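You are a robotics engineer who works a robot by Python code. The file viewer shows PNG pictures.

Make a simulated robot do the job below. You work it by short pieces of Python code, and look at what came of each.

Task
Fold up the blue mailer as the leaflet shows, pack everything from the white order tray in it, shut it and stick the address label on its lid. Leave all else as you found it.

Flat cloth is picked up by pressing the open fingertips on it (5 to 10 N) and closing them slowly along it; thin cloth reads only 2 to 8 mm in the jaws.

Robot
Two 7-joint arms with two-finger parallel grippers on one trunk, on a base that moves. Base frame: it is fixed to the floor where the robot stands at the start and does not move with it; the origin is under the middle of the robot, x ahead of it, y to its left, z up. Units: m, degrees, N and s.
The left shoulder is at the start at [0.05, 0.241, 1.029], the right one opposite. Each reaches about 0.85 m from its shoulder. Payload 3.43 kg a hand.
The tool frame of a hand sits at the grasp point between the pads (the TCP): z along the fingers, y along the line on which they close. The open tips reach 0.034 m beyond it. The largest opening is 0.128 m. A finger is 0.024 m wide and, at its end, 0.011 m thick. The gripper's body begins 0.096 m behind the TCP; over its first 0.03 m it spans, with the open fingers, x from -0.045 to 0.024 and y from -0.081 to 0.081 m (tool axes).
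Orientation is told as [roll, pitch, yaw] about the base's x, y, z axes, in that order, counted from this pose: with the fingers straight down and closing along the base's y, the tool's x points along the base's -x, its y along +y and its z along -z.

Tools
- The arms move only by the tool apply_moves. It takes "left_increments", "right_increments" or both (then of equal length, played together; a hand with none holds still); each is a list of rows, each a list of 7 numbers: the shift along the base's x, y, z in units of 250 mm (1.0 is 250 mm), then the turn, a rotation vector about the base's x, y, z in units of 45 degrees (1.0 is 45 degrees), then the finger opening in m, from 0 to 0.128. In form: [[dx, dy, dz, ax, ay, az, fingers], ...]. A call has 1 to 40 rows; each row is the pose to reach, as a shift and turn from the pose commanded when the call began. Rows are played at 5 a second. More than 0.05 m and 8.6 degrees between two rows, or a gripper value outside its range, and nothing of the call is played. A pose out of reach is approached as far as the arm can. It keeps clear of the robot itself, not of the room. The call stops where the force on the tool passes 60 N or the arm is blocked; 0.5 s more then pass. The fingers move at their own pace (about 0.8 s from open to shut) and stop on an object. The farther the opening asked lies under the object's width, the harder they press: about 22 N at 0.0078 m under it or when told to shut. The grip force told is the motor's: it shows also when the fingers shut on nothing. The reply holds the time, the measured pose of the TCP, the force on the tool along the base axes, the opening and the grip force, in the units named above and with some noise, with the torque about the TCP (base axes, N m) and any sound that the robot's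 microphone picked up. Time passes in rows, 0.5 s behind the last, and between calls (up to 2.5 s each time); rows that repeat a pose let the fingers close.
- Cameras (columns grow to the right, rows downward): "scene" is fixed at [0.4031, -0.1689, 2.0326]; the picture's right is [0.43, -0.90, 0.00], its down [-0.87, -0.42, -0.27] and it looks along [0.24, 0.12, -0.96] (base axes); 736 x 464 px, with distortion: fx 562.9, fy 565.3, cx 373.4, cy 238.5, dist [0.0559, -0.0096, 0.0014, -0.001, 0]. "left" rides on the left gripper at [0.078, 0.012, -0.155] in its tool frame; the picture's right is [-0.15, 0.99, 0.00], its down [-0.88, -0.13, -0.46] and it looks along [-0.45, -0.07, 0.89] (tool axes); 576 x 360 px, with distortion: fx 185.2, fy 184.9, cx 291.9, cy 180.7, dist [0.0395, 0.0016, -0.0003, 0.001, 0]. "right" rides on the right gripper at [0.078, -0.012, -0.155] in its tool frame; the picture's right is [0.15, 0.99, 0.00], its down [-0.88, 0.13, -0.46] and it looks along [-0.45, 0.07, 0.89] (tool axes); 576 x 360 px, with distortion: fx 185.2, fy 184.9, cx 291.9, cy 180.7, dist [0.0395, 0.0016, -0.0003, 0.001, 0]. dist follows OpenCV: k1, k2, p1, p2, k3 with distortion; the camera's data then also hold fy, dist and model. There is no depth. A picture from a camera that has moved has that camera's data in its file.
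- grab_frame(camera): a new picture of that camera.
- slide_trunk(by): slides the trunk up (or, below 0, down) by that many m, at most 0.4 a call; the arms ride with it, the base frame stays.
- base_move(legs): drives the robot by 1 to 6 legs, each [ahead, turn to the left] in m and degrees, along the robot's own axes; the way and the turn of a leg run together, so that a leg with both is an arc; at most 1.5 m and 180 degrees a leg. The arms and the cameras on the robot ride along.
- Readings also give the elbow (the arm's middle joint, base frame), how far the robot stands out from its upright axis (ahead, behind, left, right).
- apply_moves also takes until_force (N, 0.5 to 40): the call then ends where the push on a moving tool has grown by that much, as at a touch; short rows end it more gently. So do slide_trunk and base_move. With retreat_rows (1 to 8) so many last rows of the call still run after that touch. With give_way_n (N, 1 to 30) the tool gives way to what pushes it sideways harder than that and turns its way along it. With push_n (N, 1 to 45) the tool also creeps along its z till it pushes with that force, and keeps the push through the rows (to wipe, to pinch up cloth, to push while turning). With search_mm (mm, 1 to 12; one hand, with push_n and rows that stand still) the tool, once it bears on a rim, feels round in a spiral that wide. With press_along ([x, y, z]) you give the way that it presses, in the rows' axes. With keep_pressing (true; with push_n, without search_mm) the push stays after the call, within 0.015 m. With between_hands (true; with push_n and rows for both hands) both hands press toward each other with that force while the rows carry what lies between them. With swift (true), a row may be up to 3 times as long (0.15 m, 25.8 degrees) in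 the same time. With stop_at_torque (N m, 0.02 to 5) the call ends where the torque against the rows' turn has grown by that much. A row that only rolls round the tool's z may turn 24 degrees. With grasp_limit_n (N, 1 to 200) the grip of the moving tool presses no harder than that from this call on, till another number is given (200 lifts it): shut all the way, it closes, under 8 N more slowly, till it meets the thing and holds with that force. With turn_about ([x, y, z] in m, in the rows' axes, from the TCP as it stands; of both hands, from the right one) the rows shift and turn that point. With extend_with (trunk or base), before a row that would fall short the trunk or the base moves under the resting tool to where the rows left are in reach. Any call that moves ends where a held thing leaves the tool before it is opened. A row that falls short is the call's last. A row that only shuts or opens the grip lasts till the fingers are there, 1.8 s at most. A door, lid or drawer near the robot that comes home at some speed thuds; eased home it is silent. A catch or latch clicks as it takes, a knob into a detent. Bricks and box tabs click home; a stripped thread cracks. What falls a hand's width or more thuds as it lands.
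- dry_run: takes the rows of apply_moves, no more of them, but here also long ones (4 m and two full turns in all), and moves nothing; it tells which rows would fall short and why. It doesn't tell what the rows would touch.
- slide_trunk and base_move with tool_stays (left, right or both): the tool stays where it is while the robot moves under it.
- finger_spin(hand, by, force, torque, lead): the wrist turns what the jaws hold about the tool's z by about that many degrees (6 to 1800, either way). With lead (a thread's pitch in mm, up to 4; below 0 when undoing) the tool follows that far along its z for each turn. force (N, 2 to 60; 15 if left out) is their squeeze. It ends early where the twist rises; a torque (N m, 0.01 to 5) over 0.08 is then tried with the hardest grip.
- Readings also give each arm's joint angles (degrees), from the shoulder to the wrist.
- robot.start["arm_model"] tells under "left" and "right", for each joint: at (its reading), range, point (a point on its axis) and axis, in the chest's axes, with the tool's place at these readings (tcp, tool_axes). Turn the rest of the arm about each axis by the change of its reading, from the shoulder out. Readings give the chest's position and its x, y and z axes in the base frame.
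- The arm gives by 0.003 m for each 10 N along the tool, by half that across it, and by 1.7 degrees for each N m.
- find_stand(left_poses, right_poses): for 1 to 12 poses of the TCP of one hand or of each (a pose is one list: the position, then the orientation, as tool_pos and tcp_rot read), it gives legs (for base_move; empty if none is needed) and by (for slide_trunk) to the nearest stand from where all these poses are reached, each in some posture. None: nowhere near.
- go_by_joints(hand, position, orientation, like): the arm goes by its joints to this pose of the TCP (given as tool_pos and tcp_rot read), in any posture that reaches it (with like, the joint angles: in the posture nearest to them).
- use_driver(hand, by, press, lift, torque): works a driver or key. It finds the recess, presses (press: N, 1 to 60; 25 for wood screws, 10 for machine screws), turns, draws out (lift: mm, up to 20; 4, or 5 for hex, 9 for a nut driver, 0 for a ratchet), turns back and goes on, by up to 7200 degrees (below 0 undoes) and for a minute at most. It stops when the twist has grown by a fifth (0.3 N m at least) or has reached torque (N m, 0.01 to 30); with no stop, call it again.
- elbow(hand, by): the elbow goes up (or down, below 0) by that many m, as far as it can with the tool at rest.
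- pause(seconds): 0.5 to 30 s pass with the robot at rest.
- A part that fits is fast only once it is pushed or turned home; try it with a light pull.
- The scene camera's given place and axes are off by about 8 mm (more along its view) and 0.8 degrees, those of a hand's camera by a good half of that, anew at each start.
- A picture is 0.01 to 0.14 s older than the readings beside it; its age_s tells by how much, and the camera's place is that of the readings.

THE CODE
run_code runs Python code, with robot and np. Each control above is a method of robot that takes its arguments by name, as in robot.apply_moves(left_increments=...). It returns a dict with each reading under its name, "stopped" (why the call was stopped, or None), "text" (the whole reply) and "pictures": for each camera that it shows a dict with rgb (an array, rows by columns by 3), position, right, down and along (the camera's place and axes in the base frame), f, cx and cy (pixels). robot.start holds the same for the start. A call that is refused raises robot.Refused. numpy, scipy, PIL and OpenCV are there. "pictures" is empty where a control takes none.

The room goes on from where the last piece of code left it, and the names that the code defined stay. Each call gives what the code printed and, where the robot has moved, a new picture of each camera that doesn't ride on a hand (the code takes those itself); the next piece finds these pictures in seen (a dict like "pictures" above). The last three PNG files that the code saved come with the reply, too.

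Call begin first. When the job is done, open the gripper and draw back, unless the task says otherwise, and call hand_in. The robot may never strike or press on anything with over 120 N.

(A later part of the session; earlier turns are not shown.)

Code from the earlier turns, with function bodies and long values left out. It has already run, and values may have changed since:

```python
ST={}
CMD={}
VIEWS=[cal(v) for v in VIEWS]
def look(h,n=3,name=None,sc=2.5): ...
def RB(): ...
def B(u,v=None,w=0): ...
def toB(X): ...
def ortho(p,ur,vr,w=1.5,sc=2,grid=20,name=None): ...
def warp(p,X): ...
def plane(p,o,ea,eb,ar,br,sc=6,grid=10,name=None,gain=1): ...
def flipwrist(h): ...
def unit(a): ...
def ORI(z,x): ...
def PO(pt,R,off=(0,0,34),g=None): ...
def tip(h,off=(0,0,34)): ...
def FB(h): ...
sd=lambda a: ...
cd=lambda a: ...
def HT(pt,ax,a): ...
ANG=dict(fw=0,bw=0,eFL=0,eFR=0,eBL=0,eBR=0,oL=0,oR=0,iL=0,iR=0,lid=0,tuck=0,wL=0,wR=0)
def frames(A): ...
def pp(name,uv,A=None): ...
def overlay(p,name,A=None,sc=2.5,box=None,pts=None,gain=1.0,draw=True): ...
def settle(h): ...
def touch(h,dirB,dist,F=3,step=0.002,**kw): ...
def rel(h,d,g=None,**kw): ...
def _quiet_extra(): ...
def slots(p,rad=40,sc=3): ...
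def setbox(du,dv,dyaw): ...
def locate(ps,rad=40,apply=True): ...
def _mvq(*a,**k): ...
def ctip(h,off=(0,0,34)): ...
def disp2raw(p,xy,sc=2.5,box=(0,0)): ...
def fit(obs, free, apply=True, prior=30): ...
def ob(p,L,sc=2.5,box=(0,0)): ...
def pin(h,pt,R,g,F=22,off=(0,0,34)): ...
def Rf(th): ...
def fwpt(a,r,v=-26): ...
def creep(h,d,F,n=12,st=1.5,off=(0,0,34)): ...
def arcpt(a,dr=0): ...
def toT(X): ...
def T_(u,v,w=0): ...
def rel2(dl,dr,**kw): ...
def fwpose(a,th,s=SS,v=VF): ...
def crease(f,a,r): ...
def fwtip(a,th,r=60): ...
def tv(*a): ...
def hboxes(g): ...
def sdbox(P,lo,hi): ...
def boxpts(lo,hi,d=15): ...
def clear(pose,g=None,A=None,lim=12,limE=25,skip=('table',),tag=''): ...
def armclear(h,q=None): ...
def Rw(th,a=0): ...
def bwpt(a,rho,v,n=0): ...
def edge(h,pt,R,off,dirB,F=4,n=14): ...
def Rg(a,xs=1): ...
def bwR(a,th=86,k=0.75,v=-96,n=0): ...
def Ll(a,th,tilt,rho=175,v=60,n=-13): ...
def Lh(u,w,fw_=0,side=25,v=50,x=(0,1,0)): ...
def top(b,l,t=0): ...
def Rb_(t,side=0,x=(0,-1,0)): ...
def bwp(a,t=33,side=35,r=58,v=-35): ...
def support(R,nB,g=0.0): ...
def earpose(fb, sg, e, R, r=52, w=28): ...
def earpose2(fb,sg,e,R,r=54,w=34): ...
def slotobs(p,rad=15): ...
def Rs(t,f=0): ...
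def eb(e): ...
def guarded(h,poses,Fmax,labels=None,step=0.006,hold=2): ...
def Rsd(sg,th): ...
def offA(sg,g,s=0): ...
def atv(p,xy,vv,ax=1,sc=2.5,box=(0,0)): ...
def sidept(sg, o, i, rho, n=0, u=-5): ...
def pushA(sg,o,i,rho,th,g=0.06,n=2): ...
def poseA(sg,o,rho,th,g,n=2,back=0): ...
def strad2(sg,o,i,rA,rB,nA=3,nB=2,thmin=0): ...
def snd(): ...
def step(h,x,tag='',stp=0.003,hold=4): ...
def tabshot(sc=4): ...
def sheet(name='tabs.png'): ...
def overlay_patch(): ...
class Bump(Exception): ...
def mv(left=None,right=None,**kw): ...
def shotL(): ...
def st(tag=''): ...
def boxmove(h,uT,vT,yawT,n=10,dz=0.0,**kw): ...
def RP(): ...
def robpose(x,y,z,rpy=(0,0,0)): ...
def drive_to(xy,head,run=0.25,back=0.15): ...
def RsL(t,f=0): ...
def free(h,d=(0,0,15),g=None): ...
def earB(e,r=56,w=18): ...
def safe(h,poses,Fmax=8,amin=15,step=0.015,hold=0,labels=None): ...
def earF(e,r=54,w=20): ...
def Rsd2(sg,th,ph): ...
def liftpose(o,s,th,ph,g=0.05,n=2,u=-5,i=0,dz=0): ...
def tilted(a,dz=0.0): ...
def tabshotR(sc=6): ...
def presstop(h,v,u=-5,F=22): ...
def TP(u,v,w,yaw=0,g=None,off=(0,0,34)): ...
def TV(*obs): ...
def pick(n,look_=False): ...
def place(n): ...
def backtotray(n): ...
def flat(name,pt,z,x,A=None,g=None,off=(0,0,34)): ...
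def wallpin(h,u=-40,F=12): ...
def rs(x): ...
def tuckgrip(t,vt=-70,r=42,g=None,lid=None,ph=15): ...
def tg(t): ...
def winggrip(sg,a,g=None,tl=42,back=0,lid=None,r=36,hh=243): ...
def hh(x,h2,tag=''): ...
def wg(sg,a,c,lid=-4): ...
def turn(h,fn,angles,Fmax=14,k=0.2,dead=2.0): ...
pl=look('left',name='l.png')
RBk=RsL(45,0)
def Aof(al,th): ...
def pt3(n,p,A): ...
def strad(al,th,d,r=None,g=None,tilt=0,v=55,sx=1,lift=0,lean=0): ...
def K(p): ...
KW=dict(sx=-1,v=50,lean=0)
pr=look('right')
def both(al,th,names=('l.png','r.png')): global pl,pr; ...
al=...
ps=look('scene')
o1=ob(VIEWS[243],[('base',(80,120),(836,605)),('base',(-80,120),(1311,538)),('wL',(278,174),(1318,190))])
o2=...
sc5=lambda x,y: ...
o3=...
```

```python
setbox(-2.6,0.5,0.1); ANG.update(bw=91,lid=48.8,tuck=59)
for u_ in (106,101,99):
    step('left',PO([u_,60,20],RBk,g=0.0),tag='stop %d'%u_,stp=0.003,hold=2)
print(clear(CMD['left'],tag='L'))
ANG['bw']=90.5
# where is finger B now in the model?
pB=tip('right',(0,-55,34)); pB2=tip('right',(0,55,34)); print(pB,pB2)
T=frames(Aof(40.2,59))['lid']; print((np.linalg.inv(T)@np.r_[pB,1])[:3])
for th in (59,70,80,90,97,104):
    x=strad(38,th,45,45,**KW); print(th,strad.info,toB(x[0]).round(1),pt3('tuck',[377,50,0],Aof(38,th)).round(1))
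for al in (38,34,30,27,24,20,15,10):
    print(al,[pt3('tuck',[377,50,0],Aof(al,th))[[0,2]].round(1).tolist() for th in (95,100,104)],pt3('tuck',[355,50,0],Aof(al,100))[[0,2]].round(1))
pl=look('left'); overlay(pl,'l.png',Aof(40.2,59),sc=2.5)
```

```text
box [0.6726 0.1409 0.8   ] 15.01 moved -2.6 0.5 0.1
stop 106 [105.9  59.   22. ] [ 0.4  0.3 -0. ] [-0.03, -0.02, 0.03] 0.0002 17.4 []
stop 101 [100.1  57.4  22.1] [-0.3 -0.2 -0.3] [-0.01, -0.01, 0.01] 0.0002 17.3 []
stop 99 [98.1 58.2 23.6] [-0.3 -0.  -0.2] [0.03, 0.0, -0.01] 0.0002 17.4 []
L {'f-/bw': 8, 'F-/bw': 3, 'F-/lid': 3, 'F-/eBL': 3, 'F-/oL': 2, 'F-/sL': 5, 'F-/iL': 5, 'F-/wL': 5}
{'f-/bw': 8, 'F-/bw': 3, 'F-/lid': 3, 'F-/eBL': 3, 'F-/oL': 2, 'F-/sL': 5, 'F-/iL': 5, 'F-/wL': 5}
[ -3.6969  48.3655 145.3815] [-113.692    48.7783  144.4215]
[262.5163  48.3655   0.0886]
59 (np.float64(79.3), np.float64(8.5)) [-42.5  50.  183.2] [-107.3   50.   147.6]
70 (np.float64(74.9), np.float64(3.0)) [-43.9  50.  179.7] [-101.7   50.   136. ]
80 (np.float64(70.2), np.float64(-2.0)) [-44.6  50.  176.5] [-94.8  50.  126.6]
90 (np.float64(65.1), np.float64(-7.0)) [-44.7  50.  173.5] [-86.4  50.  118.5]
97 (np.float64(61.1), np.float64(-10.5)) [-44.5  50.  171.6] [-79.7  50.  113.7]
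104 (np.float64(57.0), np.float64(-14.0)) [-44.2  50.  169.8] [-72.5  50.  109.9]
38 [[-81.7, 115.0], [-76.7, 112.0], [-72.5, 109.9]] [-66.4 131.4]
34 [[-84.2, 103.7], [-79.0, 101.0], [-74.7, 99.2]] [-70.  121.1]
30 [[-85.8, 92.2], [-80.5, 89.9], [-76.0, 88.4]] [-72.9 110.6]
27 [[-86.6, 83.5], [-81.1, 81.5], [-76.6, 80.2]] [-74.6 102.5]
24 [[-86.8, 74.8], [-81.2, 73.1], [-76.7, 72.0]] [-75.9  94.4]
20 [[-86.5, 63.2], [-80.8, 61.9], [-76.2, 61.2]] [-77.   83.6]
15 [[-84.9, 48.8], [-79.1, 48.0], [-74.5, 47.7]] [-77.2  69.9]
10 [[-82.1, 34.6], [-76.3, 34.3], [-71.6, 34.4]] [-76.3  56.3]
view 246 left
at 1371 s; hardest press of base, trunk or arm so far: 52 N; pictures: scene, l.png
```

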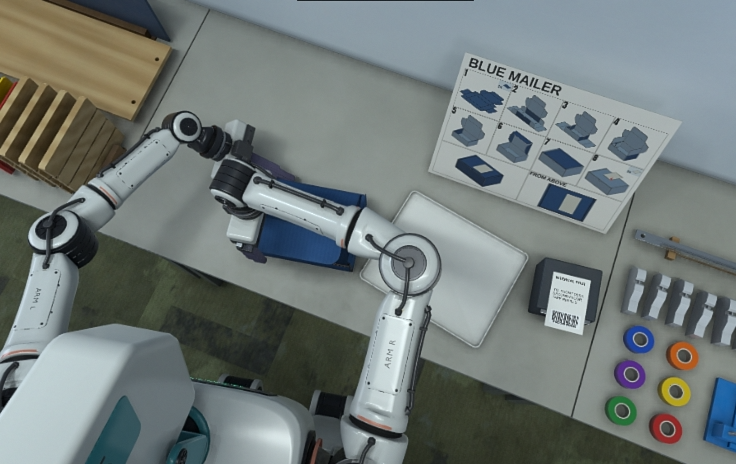

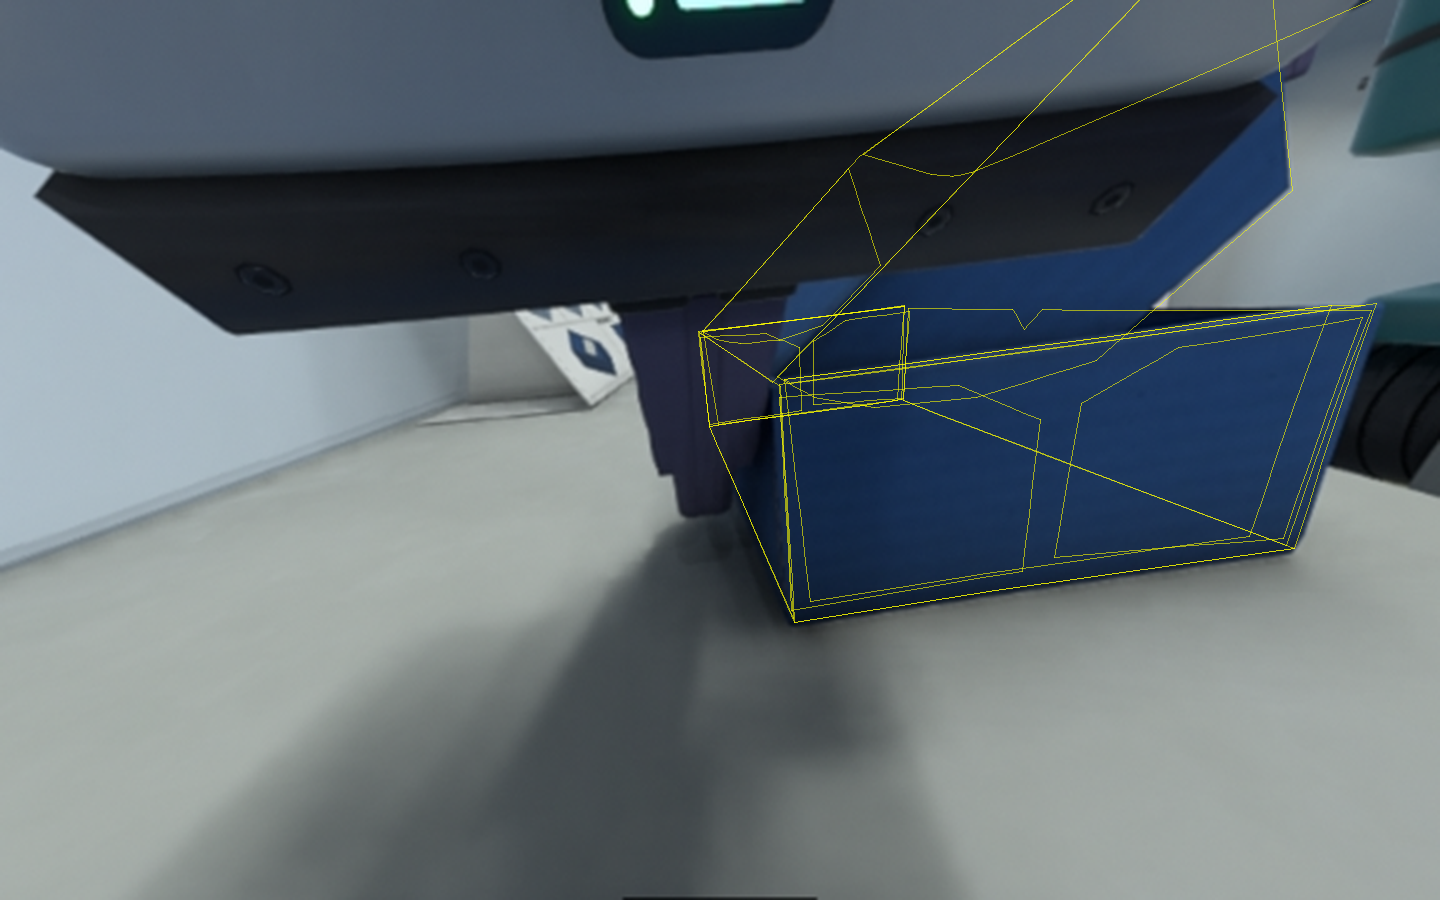

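```python
ANG['bw']=90
Wt=[strad(40,59,47,g=110,tilt=6,**KW),strad(40,59,47,g=110,tilt=12,**KW),strad(40,59,47,g=110,tilt=17,**KW),strad(40,59,47,g=100,tilt=17,**KW),strad(40,59,47,g=90,tilt=17,**KW),strad(40,59,47,g=81,tilt=17,**KW),strad(40,59,47,g=81,tilt=13,**KW),strad(40,59,47,g=81,tilt=9.5,**KW)]
r=mv(right=Wt,dry=True); print([hh(x,'left') for x in Wt[2:6]])
assert 'every row' in r['text']
for i,x in enumerate(Wt):
    f=step('right',x,tag=str(i),stp=0.006,hold=2)
    if np.linalg.norm(f)>4.5: print('GUARD'); break
both(40,59)
```

```text
dry 8 every row is in reach
[(62, 'f-/body'), (62, 'f-/body'), (62, 'f-/body'), (62, 'f-/body')]
0 [-60.8  48.7 151.3] [0.6 0.3 0.9] [-0.01, -0.03, -0.01] 0.11 0.1 []
1 [-58.5  49.6 157.5] [1.  0.1 0.8] [-0.01, -0.09, -0.04] 0.11 0.4 []
2 [-57.3  50.3 163.1] [ 1.1 -0.7  1.5] [0.0, -0.08, 0.04] 0.1101 0.5 []
3 [-53.3  48.6 161.7] [0.8 0.2 1. ] [0.04, -0.06, 0.0] 0.0997 0.4 []
4 [-48.4  48.1 159. ] [ 0.2 -0.   0.9] [-0.02, -0.03, -0.01] 0.09 0.0 []
5 [-43.2  50.  157.6] [0.2 0.3 0.8] [-0.01, -0.08, 0.01] 0.081 0.2 []
6 [-44.2  48.5 155.3] [-0.4 -0.   0.4] [0.02, 0.06, 0.0] 0.081 0.2 []
7 [-44.7  47.4 154.3] [-0.4  0.5  0.8] [0.04, 0.07, -0.01] 0.081 0.2 []
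view 247 left
view 248 right
at 1378 s; hardest press of base, trunk or arm so far: 52 N; pictures: scene, l.png, r.png
```

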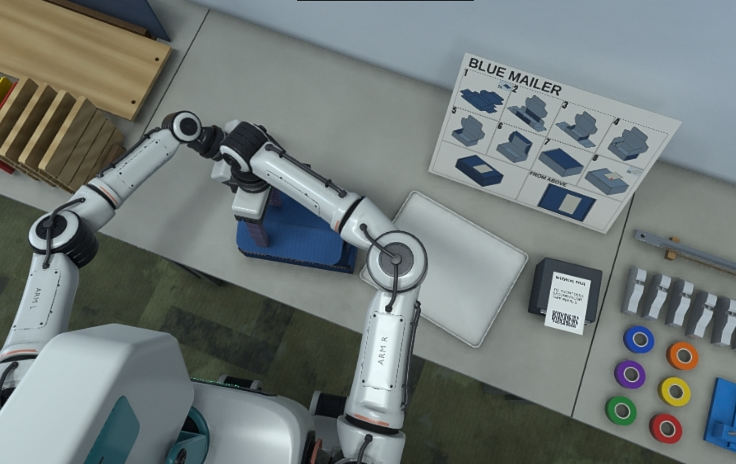

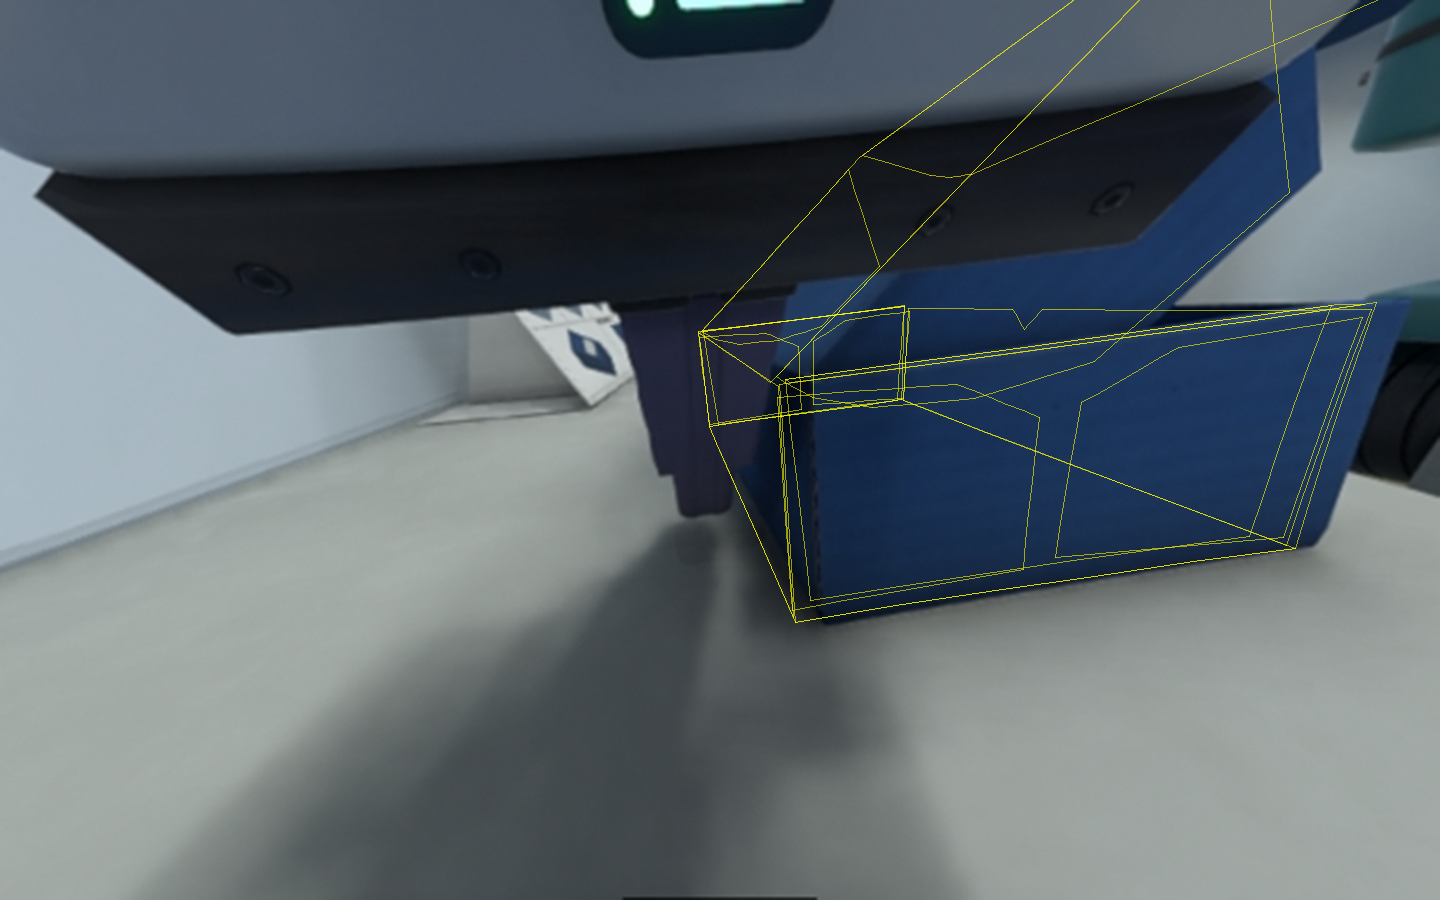

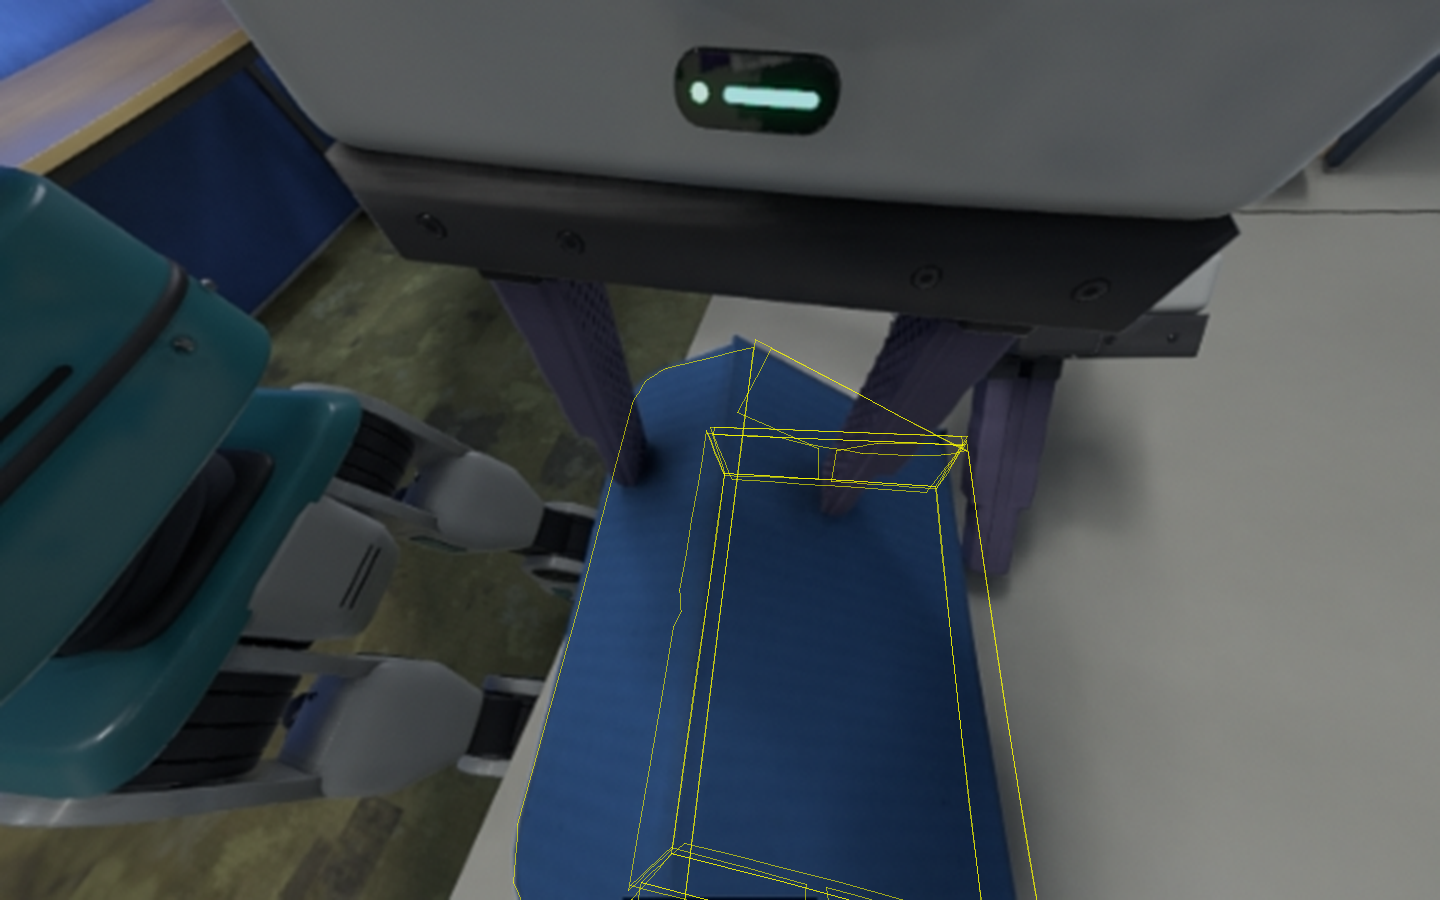

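```python
ANG.update(Aof(40,70)); ps=look('scene')
o1=ob(VIEWS[247],[('base',(80,120),(823,623)),('base',(-80,120),(1313,545)),('wL',(278,174),(1321,169))])
o2=ob(VIEWS[248],[('lid',(310,110),(735,336)),('tuck',(377,-86),(517,825))])
overlay(ps,'s.png',sc=5,box=(210,130,410,290),draw=True,gain=1.4)
fit(o1+o2,['u','y','bw','lid','tuck'],apply=False)
fit(o1+o2,['u','bw','lid','tuck'],apply=False)
```

```text
view 249 scene
{'bw': np.float64(91.6), 'lid': np.float64(46.9), 'tuck': np.float64(66.5)} [-6.   0.   0.9] res [[0.7, 1.1], [-0.3, 1.1], [-1.3, -1.0], [-1.6, 0.3], [-0.2, -1.1]]
{'bw': np.float64(90.9), 'lid': np.float64(47.6), 'tuck': np.float64(67.2)} [-7.2  0.   0. ] res [[2.2, 2.1], [-1.8, 0.1], [-1.2, -0.8], [-2.8, 0.8], [0.2, 1.9]]
at 1378 s; hardest press of base, trunk or arm so far: 52 N; pictures: s.png
```

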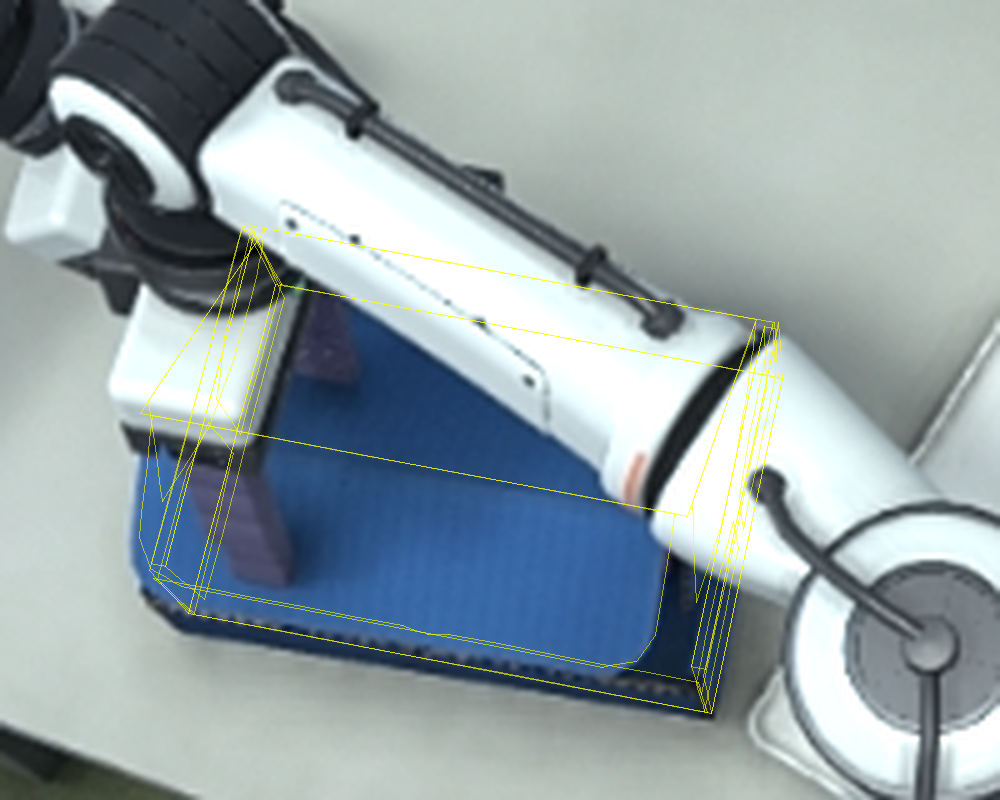

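```python
o3=[(VIEWS[249],'base',(-80,120),sc5(184,631)),(VIEWS[249],'base',(-80,-120),sc5(714,715)),(VIEWS[249],'tuck',(377,-86),sc5(600,674))]
fit(o1+o2+o3,['u','v','y','bw','lid','tuck'],apply=True)
RBk=RsL(45,0)
xs=PO([98.5,44,26],RBk,g=0.0); clear(xs,tag='stop'); print(hh(xs,'right'))
for nm_,off_ in (('B',(0,-40.5,34)),('A',(0,40.5,34))):
    q_=tip('right',off_); T=frames(ANG)['lid' if nm_=='B' else 'tuck']; print(nm_,q_.round(1),(np.linalg.inv(T)@np.r_[q_,1])[:3].round(1))
step('left',PO([103,44,26],RBk,g=0.0),tag='stop',stp=0.004,hold=1); step('left',xs,tag='stop',stp=0.002,hold=2)
pl=look('left'); overlay(pl,'l.png',sc=2.5)
```

```text
{'bw': np.float64(91.6), 'lid': np.float64(46.9), 'tuck': np.float64(65.5)} [-5.2  0.5  1.2] res [[0.6, 0.4], [-0.2, 0.9], [-1.4, -1.1], [-1.8, 0.5], [-0.3, -1.4], [0.5, -0.3], [-0.3, 0.9], [0.2, 0.5]]
box [0.6675 0.14   0.8   ] 16.19 moved -5.2 0.5 1.18
stop {'f-/bw': 8, 'F-/bw': 3, 'f-/lid': 12, 'F-/lid': 4, 'F-/eBL': 9, 'F-/oL': 7, 'F-/sL': 5, 'F-/iL': 5, 'F-/wL': 5}
(45, 'body/f-')
B [  1.4  46.8 147.6] [259.1  46.8  -3.4]
A [-78.4  48.6 161. ] [352.4  48.6   0.8]
stop [101.4  43.8  28.4] [-0.   0.6 -0.7] [0.02, -0.06, 0.0] 0.0002 17.3 []
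stop [97.6 43.  27.1] [-0.2 -0.1  0. ] [-0.01, -0.01, -0.02] 0.0002 17.4 []
view 250 left
at 1381 s; hardest press of base, trunk or arm so far: 52 N; pictures: scene, l.png
```

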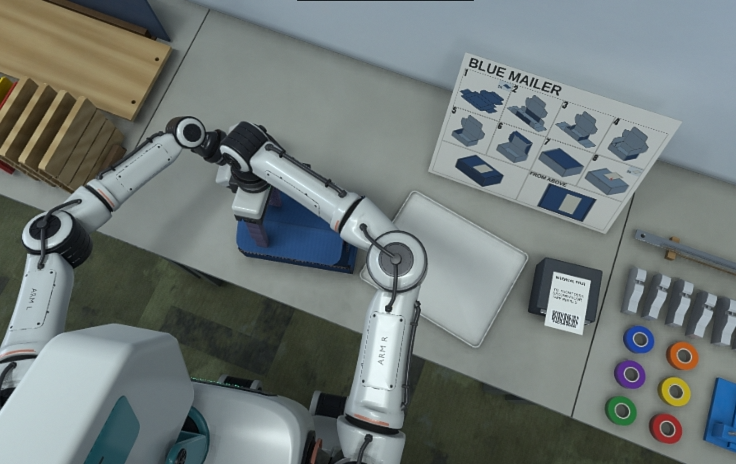

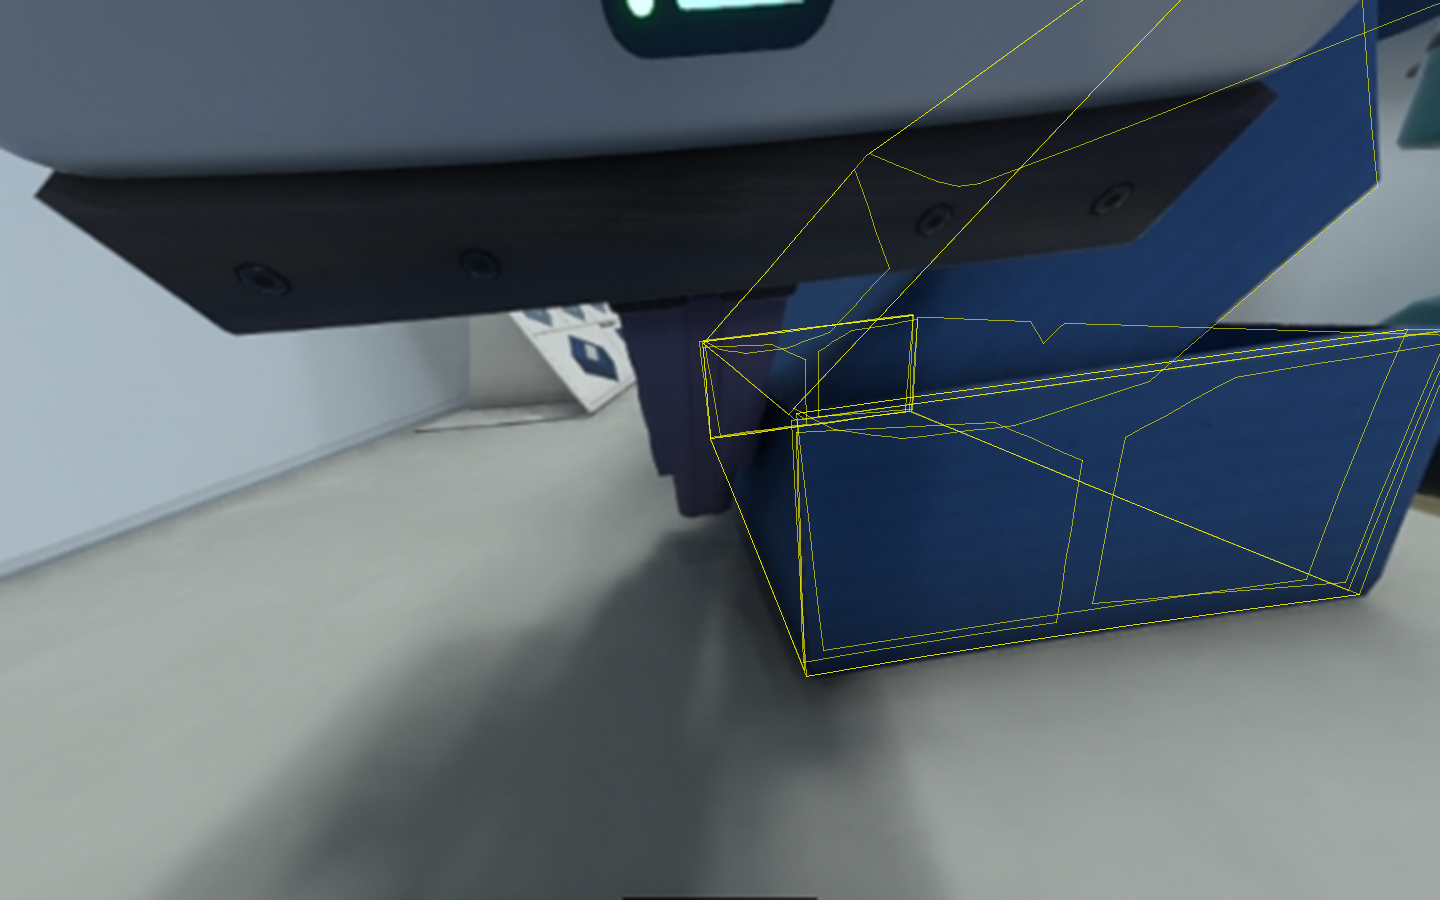

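```python
ANG['bw']=90.5; KW['v']=48
for th in (73,81,89,97):
    x=strad(39,th,49,43,**KW); print(strad.info,end=' ')
    f=step('right',x,tag=str(th),stp=0.003,hold=4); print('   L',FB('left').round(1))
    if np.linalg.norm(f)>11: print('GUARD'); break
both(39,th)
ps=look('scene'); overlay(ps,'s.png',Aof(39,th),sc=5,box=(210,130,410,290),draw=True,gain=1.4)
```

```text
(np.float64(75.2), np.float64(5.2)) 73 [-43.9  46.5 146.4] [-0.6  0.3  1.4] [0.04, 0.0, -0.04] 0.0752 0.9 []
   L [ 0.1 -0.   0.4]
(np.float64(71.4), np.float64(1.6)) 81 [-41.5  46.7 143.3] [-0.1  0.3  0.8] [0.01, -0.01, 0.02] 0.0721 1.1 []
   L [-0.1  0.1  0.1]
(np.float64(67.2), np.float64(-1.9)) 89 [-38.8  47.6 143.9] [-2.1 -0.9  1.4] [-0.05, 0.15, 0.0] 0.0675 0.9 []
   L [0.6 0.3 0. ]
(np.float64(62.6), np.float64(-5.4)) 97 [-36.7  48.6 141.2] [-3.2 -0.7  2.1] [-0.09, 0.12, -0.01] 0.0625 1.9 []
   L [1.2 0.5 0.4]
view 251 left
view 252 right
view 253 scene
at 1386 s; hardest press of base, trunk or arm so far: 52 N; pictures: scene, l.png, r.png, s.png
```

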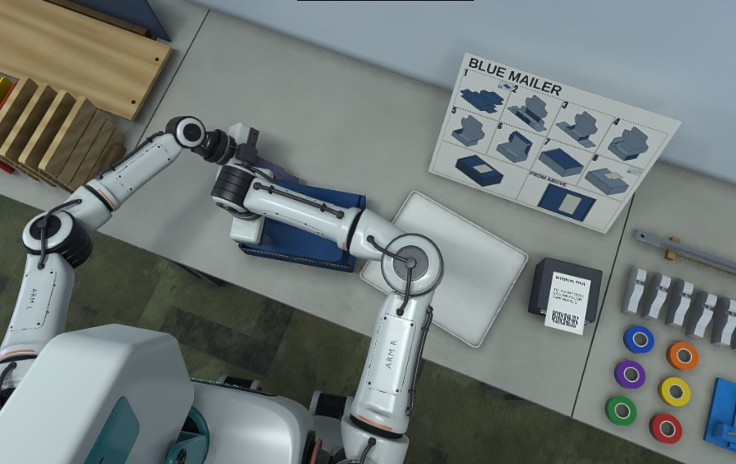

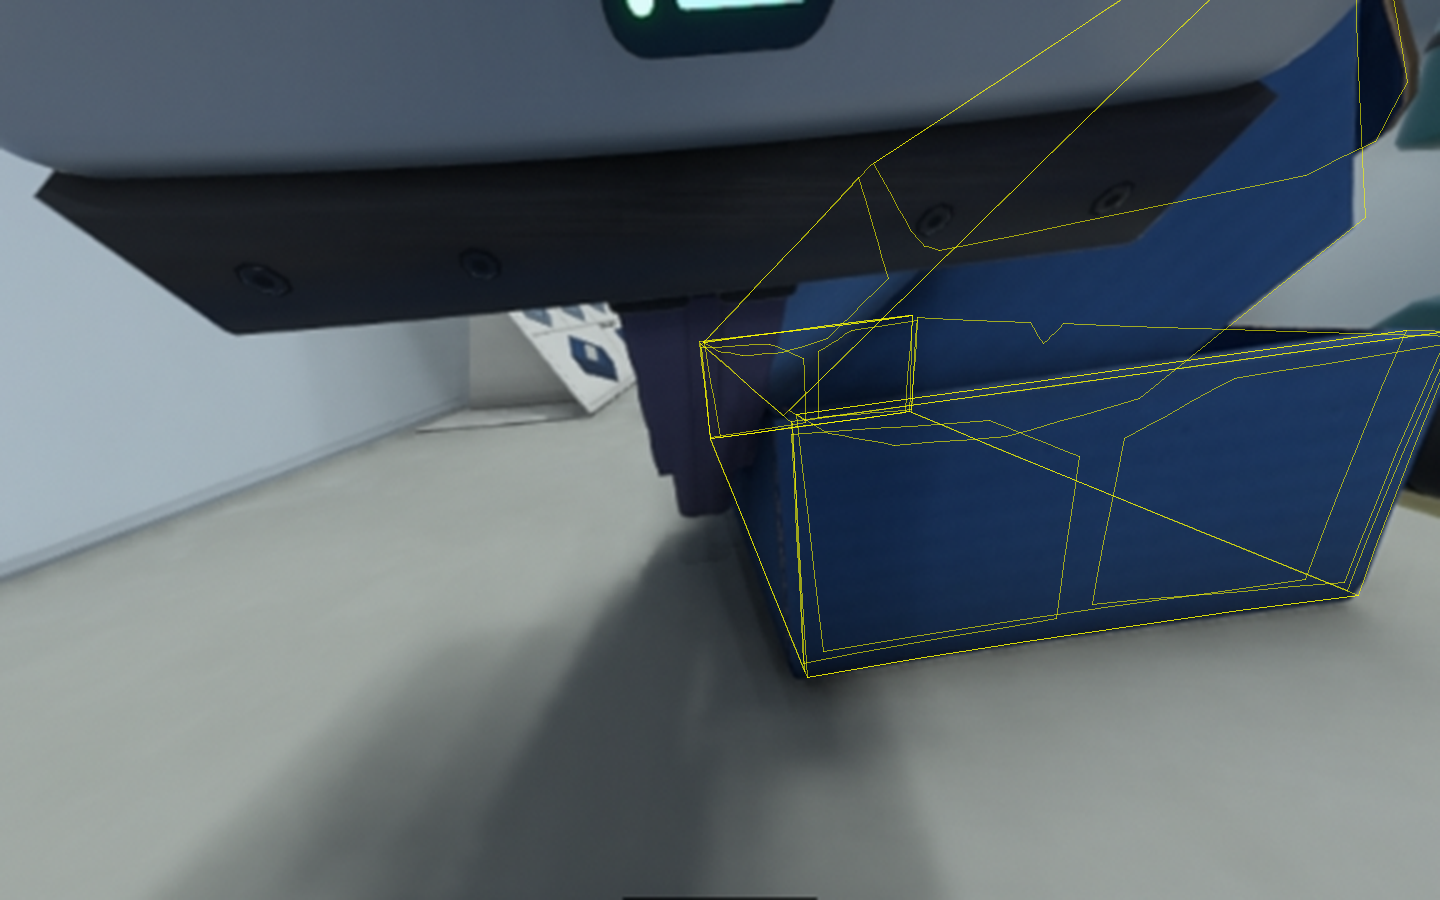

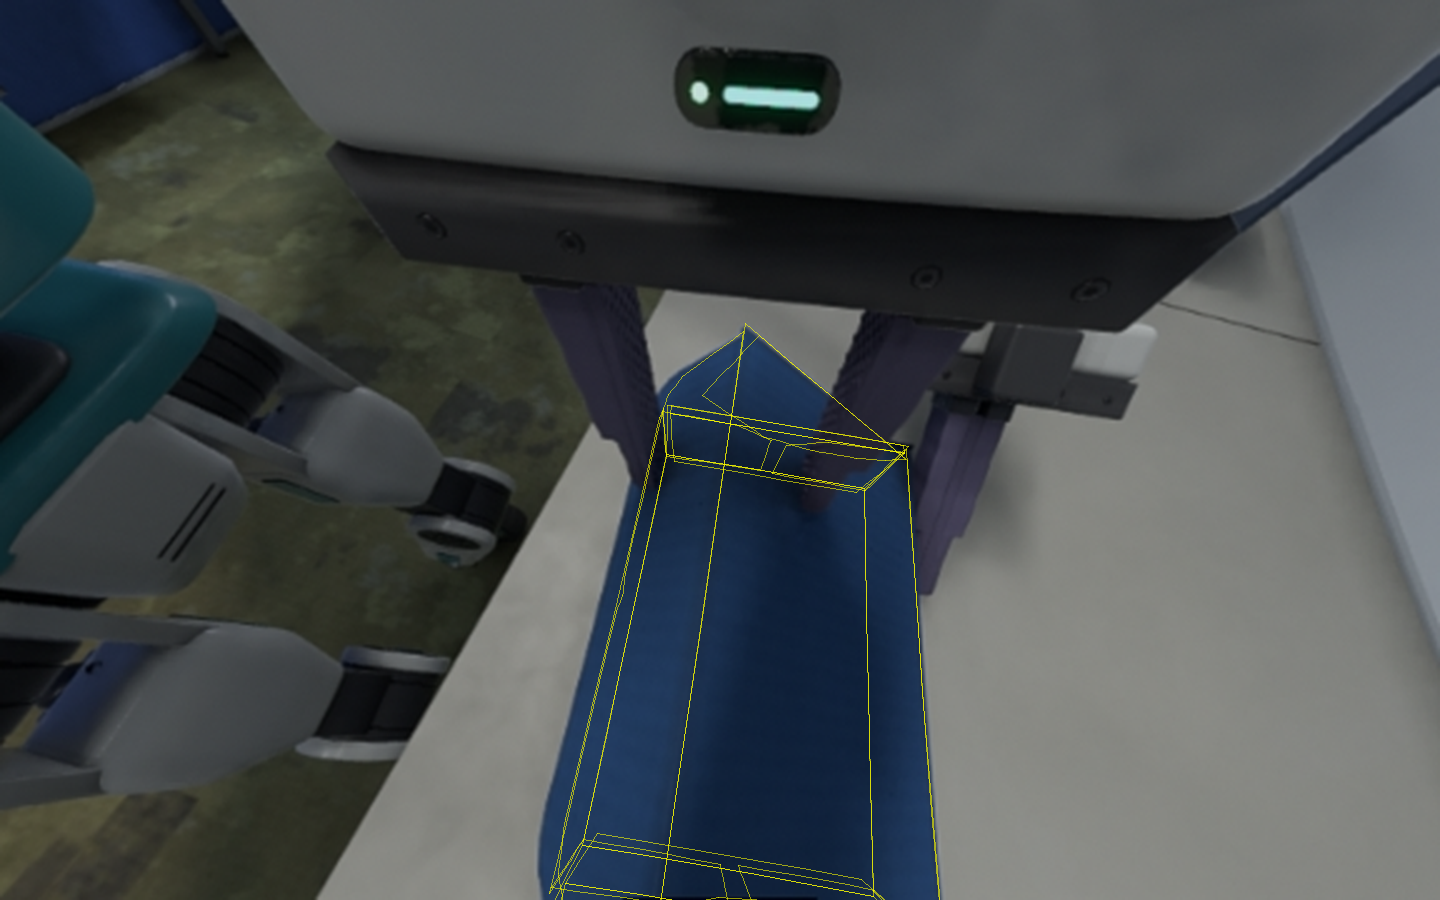

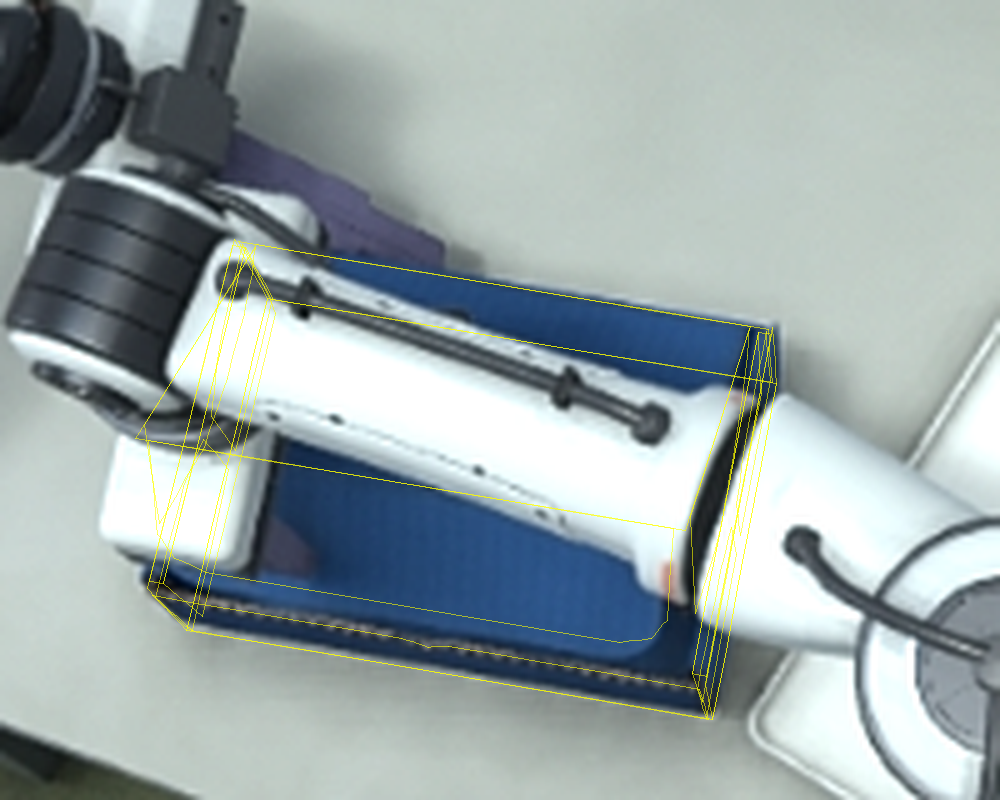

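```python
ANG.update(Aof(39,92))
o1=ob(VIEWS[251],[('base',(80,120),(794,677)),('base',(-80,120),(1347,596)),('wL',(278,174),(1353,224))])
o2=ob(VIEWS[252],[('lid',(310,110),(743,326)),('tuck',(377,-86),(541,830))])
o3=[(VIEWS[253],'base',(-80,120),sc5(188,625)),(VIEWS[253],'base',(-80,-120),sc5(714,714)),(VIEWS[253],'tuck',(377,-86),sc5(615,656)),(VIEWS[253],'bw',(153,-118),sc5(776,324)),(VIEWS[253],'fw',(-152,118),sc5(146,590))]
fit(o1+o2+o3,['u','v','y','bw','lid','tuck','fw'],apply=True)
def where():
    g_=ST['right_width']*500
    for nm_,off_ in (('B',(0,-g_,34)),('A',(0,g_,34))):
        q_=tip('right',off_); T=frames(ANG)['lid' if nm_=='B' else 'tuck']; print(nm_,q_.round(1),(np.linalg.inv(T)@np.r_[q_,1])[:3].round(1))
    print('alpha',180-ANG['bw']-ANG['lid'],'tuck tip',pt3('tuck',[377,50,0],ANG).round(1),'fw top inner',pt3('fw',[-152,50,2.7],ANG).round(1))
where()
overlay(VIEWS[252],'r.png',sc=2.5); overlay(VIEWS[251],'l.png',sc=2.5)
```

```text
{'bw': np.float64(91.5), 'lid': np.float64(49.9), 'tuck': np.float64(87.7), 'fw': np.float64(87.3)} [ 2.9 -0.7  0.2] res [[-1.3, 0.1], [1.3, 0.9], [0.1, 0.3], [-0.9, 0.0], [0.2, 2.7], [0.4, -0.1], [0.4, -0.3], [0.3, 0.1], [-1.3, 0.2], [1.8, 0.4]]
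box [0.6704 0.1401 0.8   ] 16.37 moved 2.9 -0.7 0.18
B [ -8.3  49.4 144. ] [264.2  49.4   0.1]
A [-70.6  49.5 138.5] [352.2  49.5   3.3]
alpha 38.57735609439502 tuck tip [-89.3  50.  121.9] fw top inner [-81.6  50.   73. ]
at 1386 s; hardest press of base, trunk or arm so far: 52 N; pictures: r.png, l.png
```

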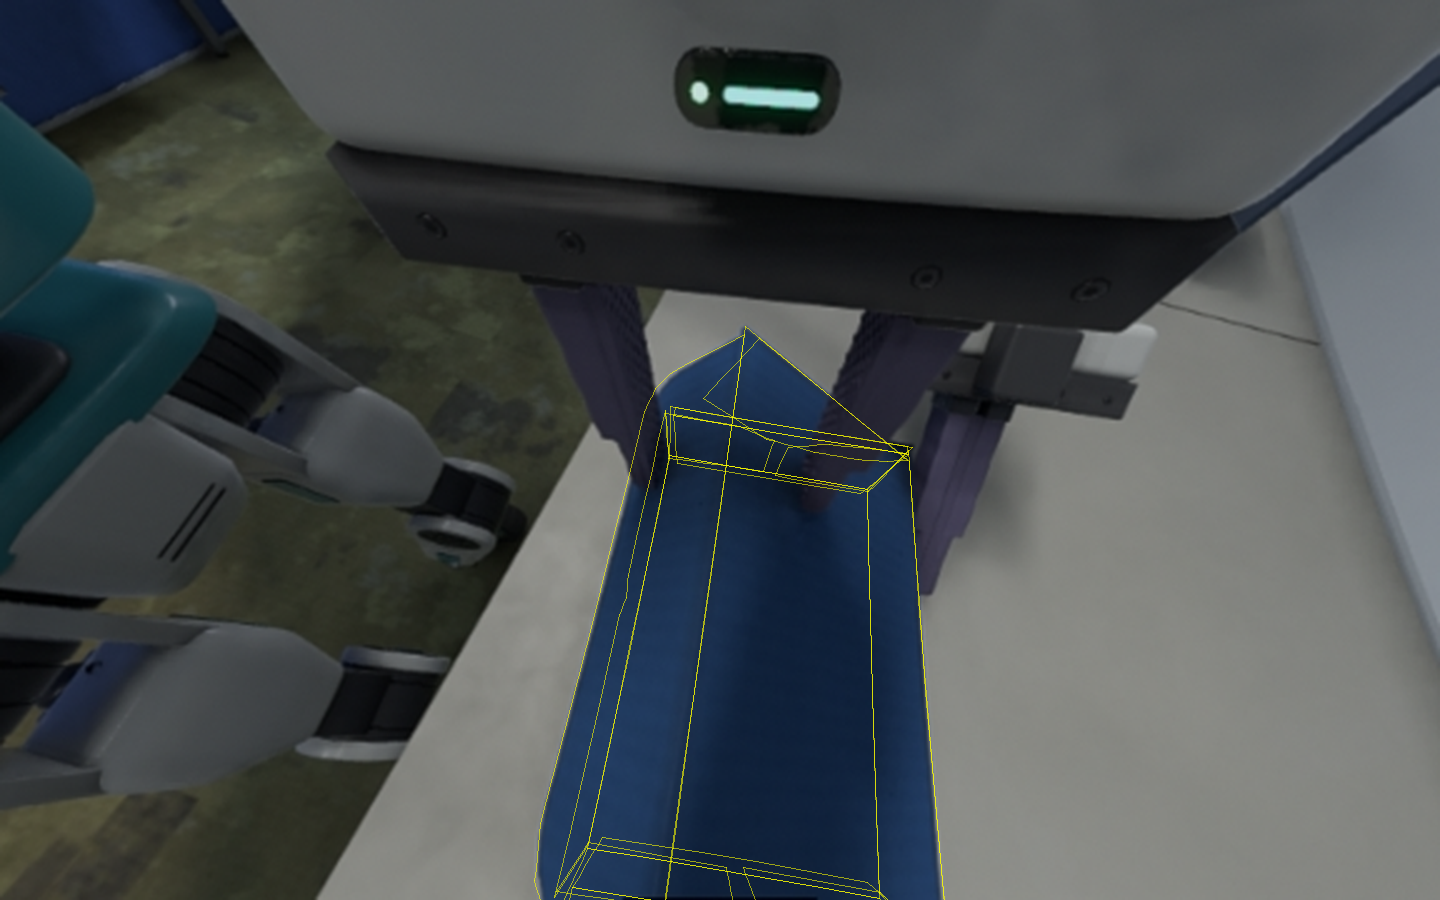

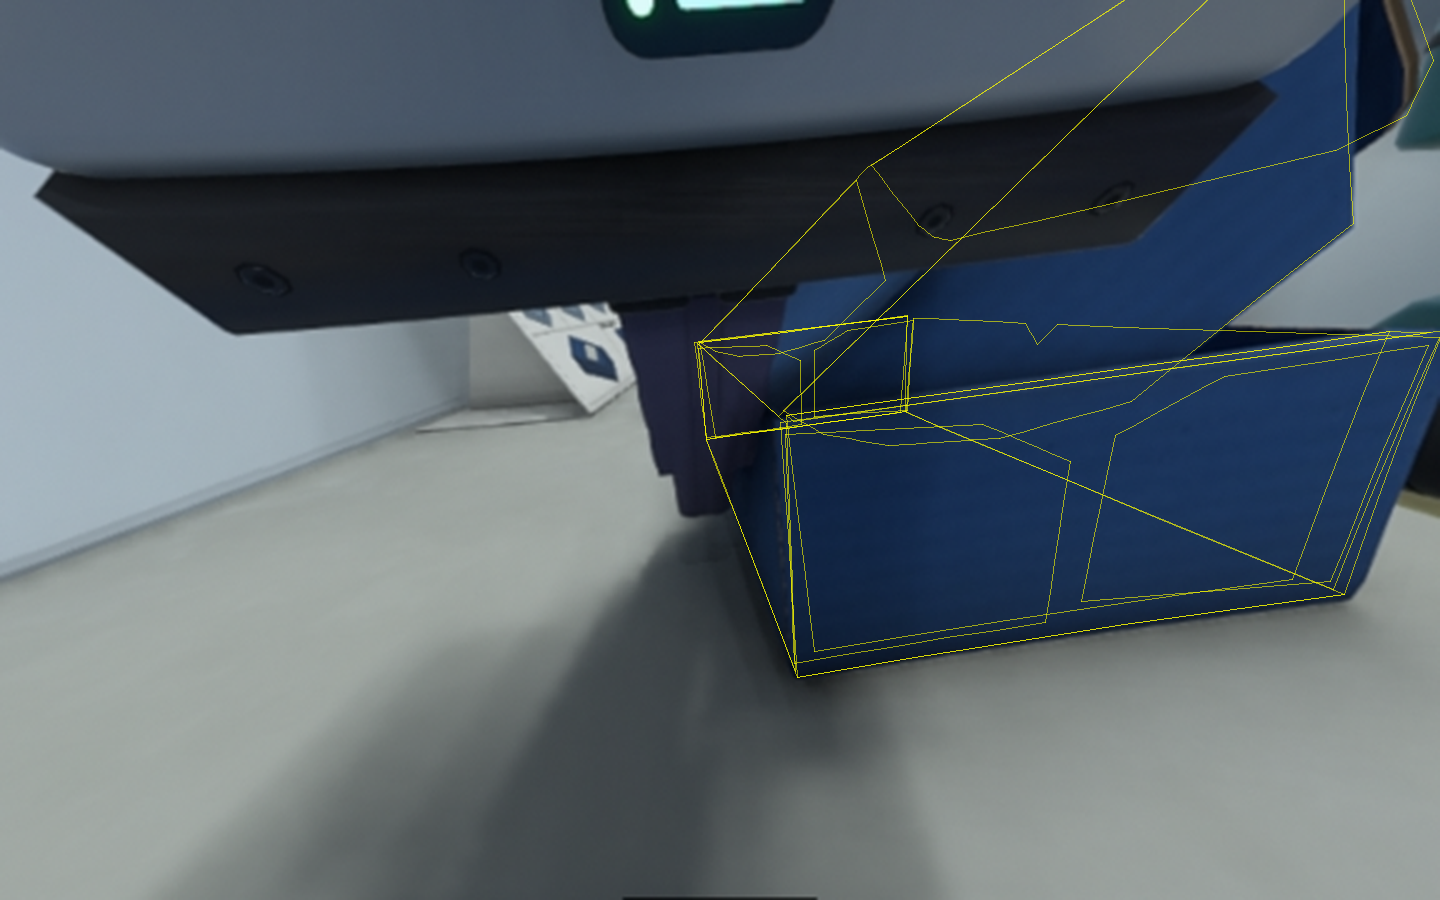

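```python
ANG['bw']=91; KW['v']=49
for al,th in ((37,101),(34,107),(30,107)):
    x=strad(al,th,47,43,**KW); print(strad.info,end=' ')
    f=step('right',x,tag='%d/%d'%(al,th),stp=0.003,hold=4); print('   L',FB('left').round(1))
    if np.linalg.norm(f)>12: print('GUARD'); break
both(al,th)
ps=look('scene'); overlay(ps,'s.png',Aof(al,th),sc=5,box=(210,130,410,290),draw=False,gain=1.6)
```

```text
(np.float64(58.9), np.float64(-10.5)) 37/101 [-40.   47.4 136.4] [-2.2  0.1  2.2] [-0.07, 0.14, -0.03] 0.0596 1.9 []
   L [1.5 0.2 0.3]
(np.float64(55.2), np.float64(-16.2)) 34/107 [-41.1  48.1 131.9] [-3.1  1.   1.9] [-0.06, 0.13, -0.05] 0.0557 1.5 []
   L [1.8 0.3 0.3]
(np.float64(55.2), np.float64(-20.2)) 30/107 [-43.   48.5 121.5] [-3.4 -0.2  1.8] [-0.08, 0.13, -0.02] 0.0557 0.4 []
   L [1.9 0.3 0.6]
view 254 left
view 255 right
view 256 scene
at 1391 s; hardest press of base, trunk or arm so far: 52 N; pictures: scene, l.png, r.png, s.png
```

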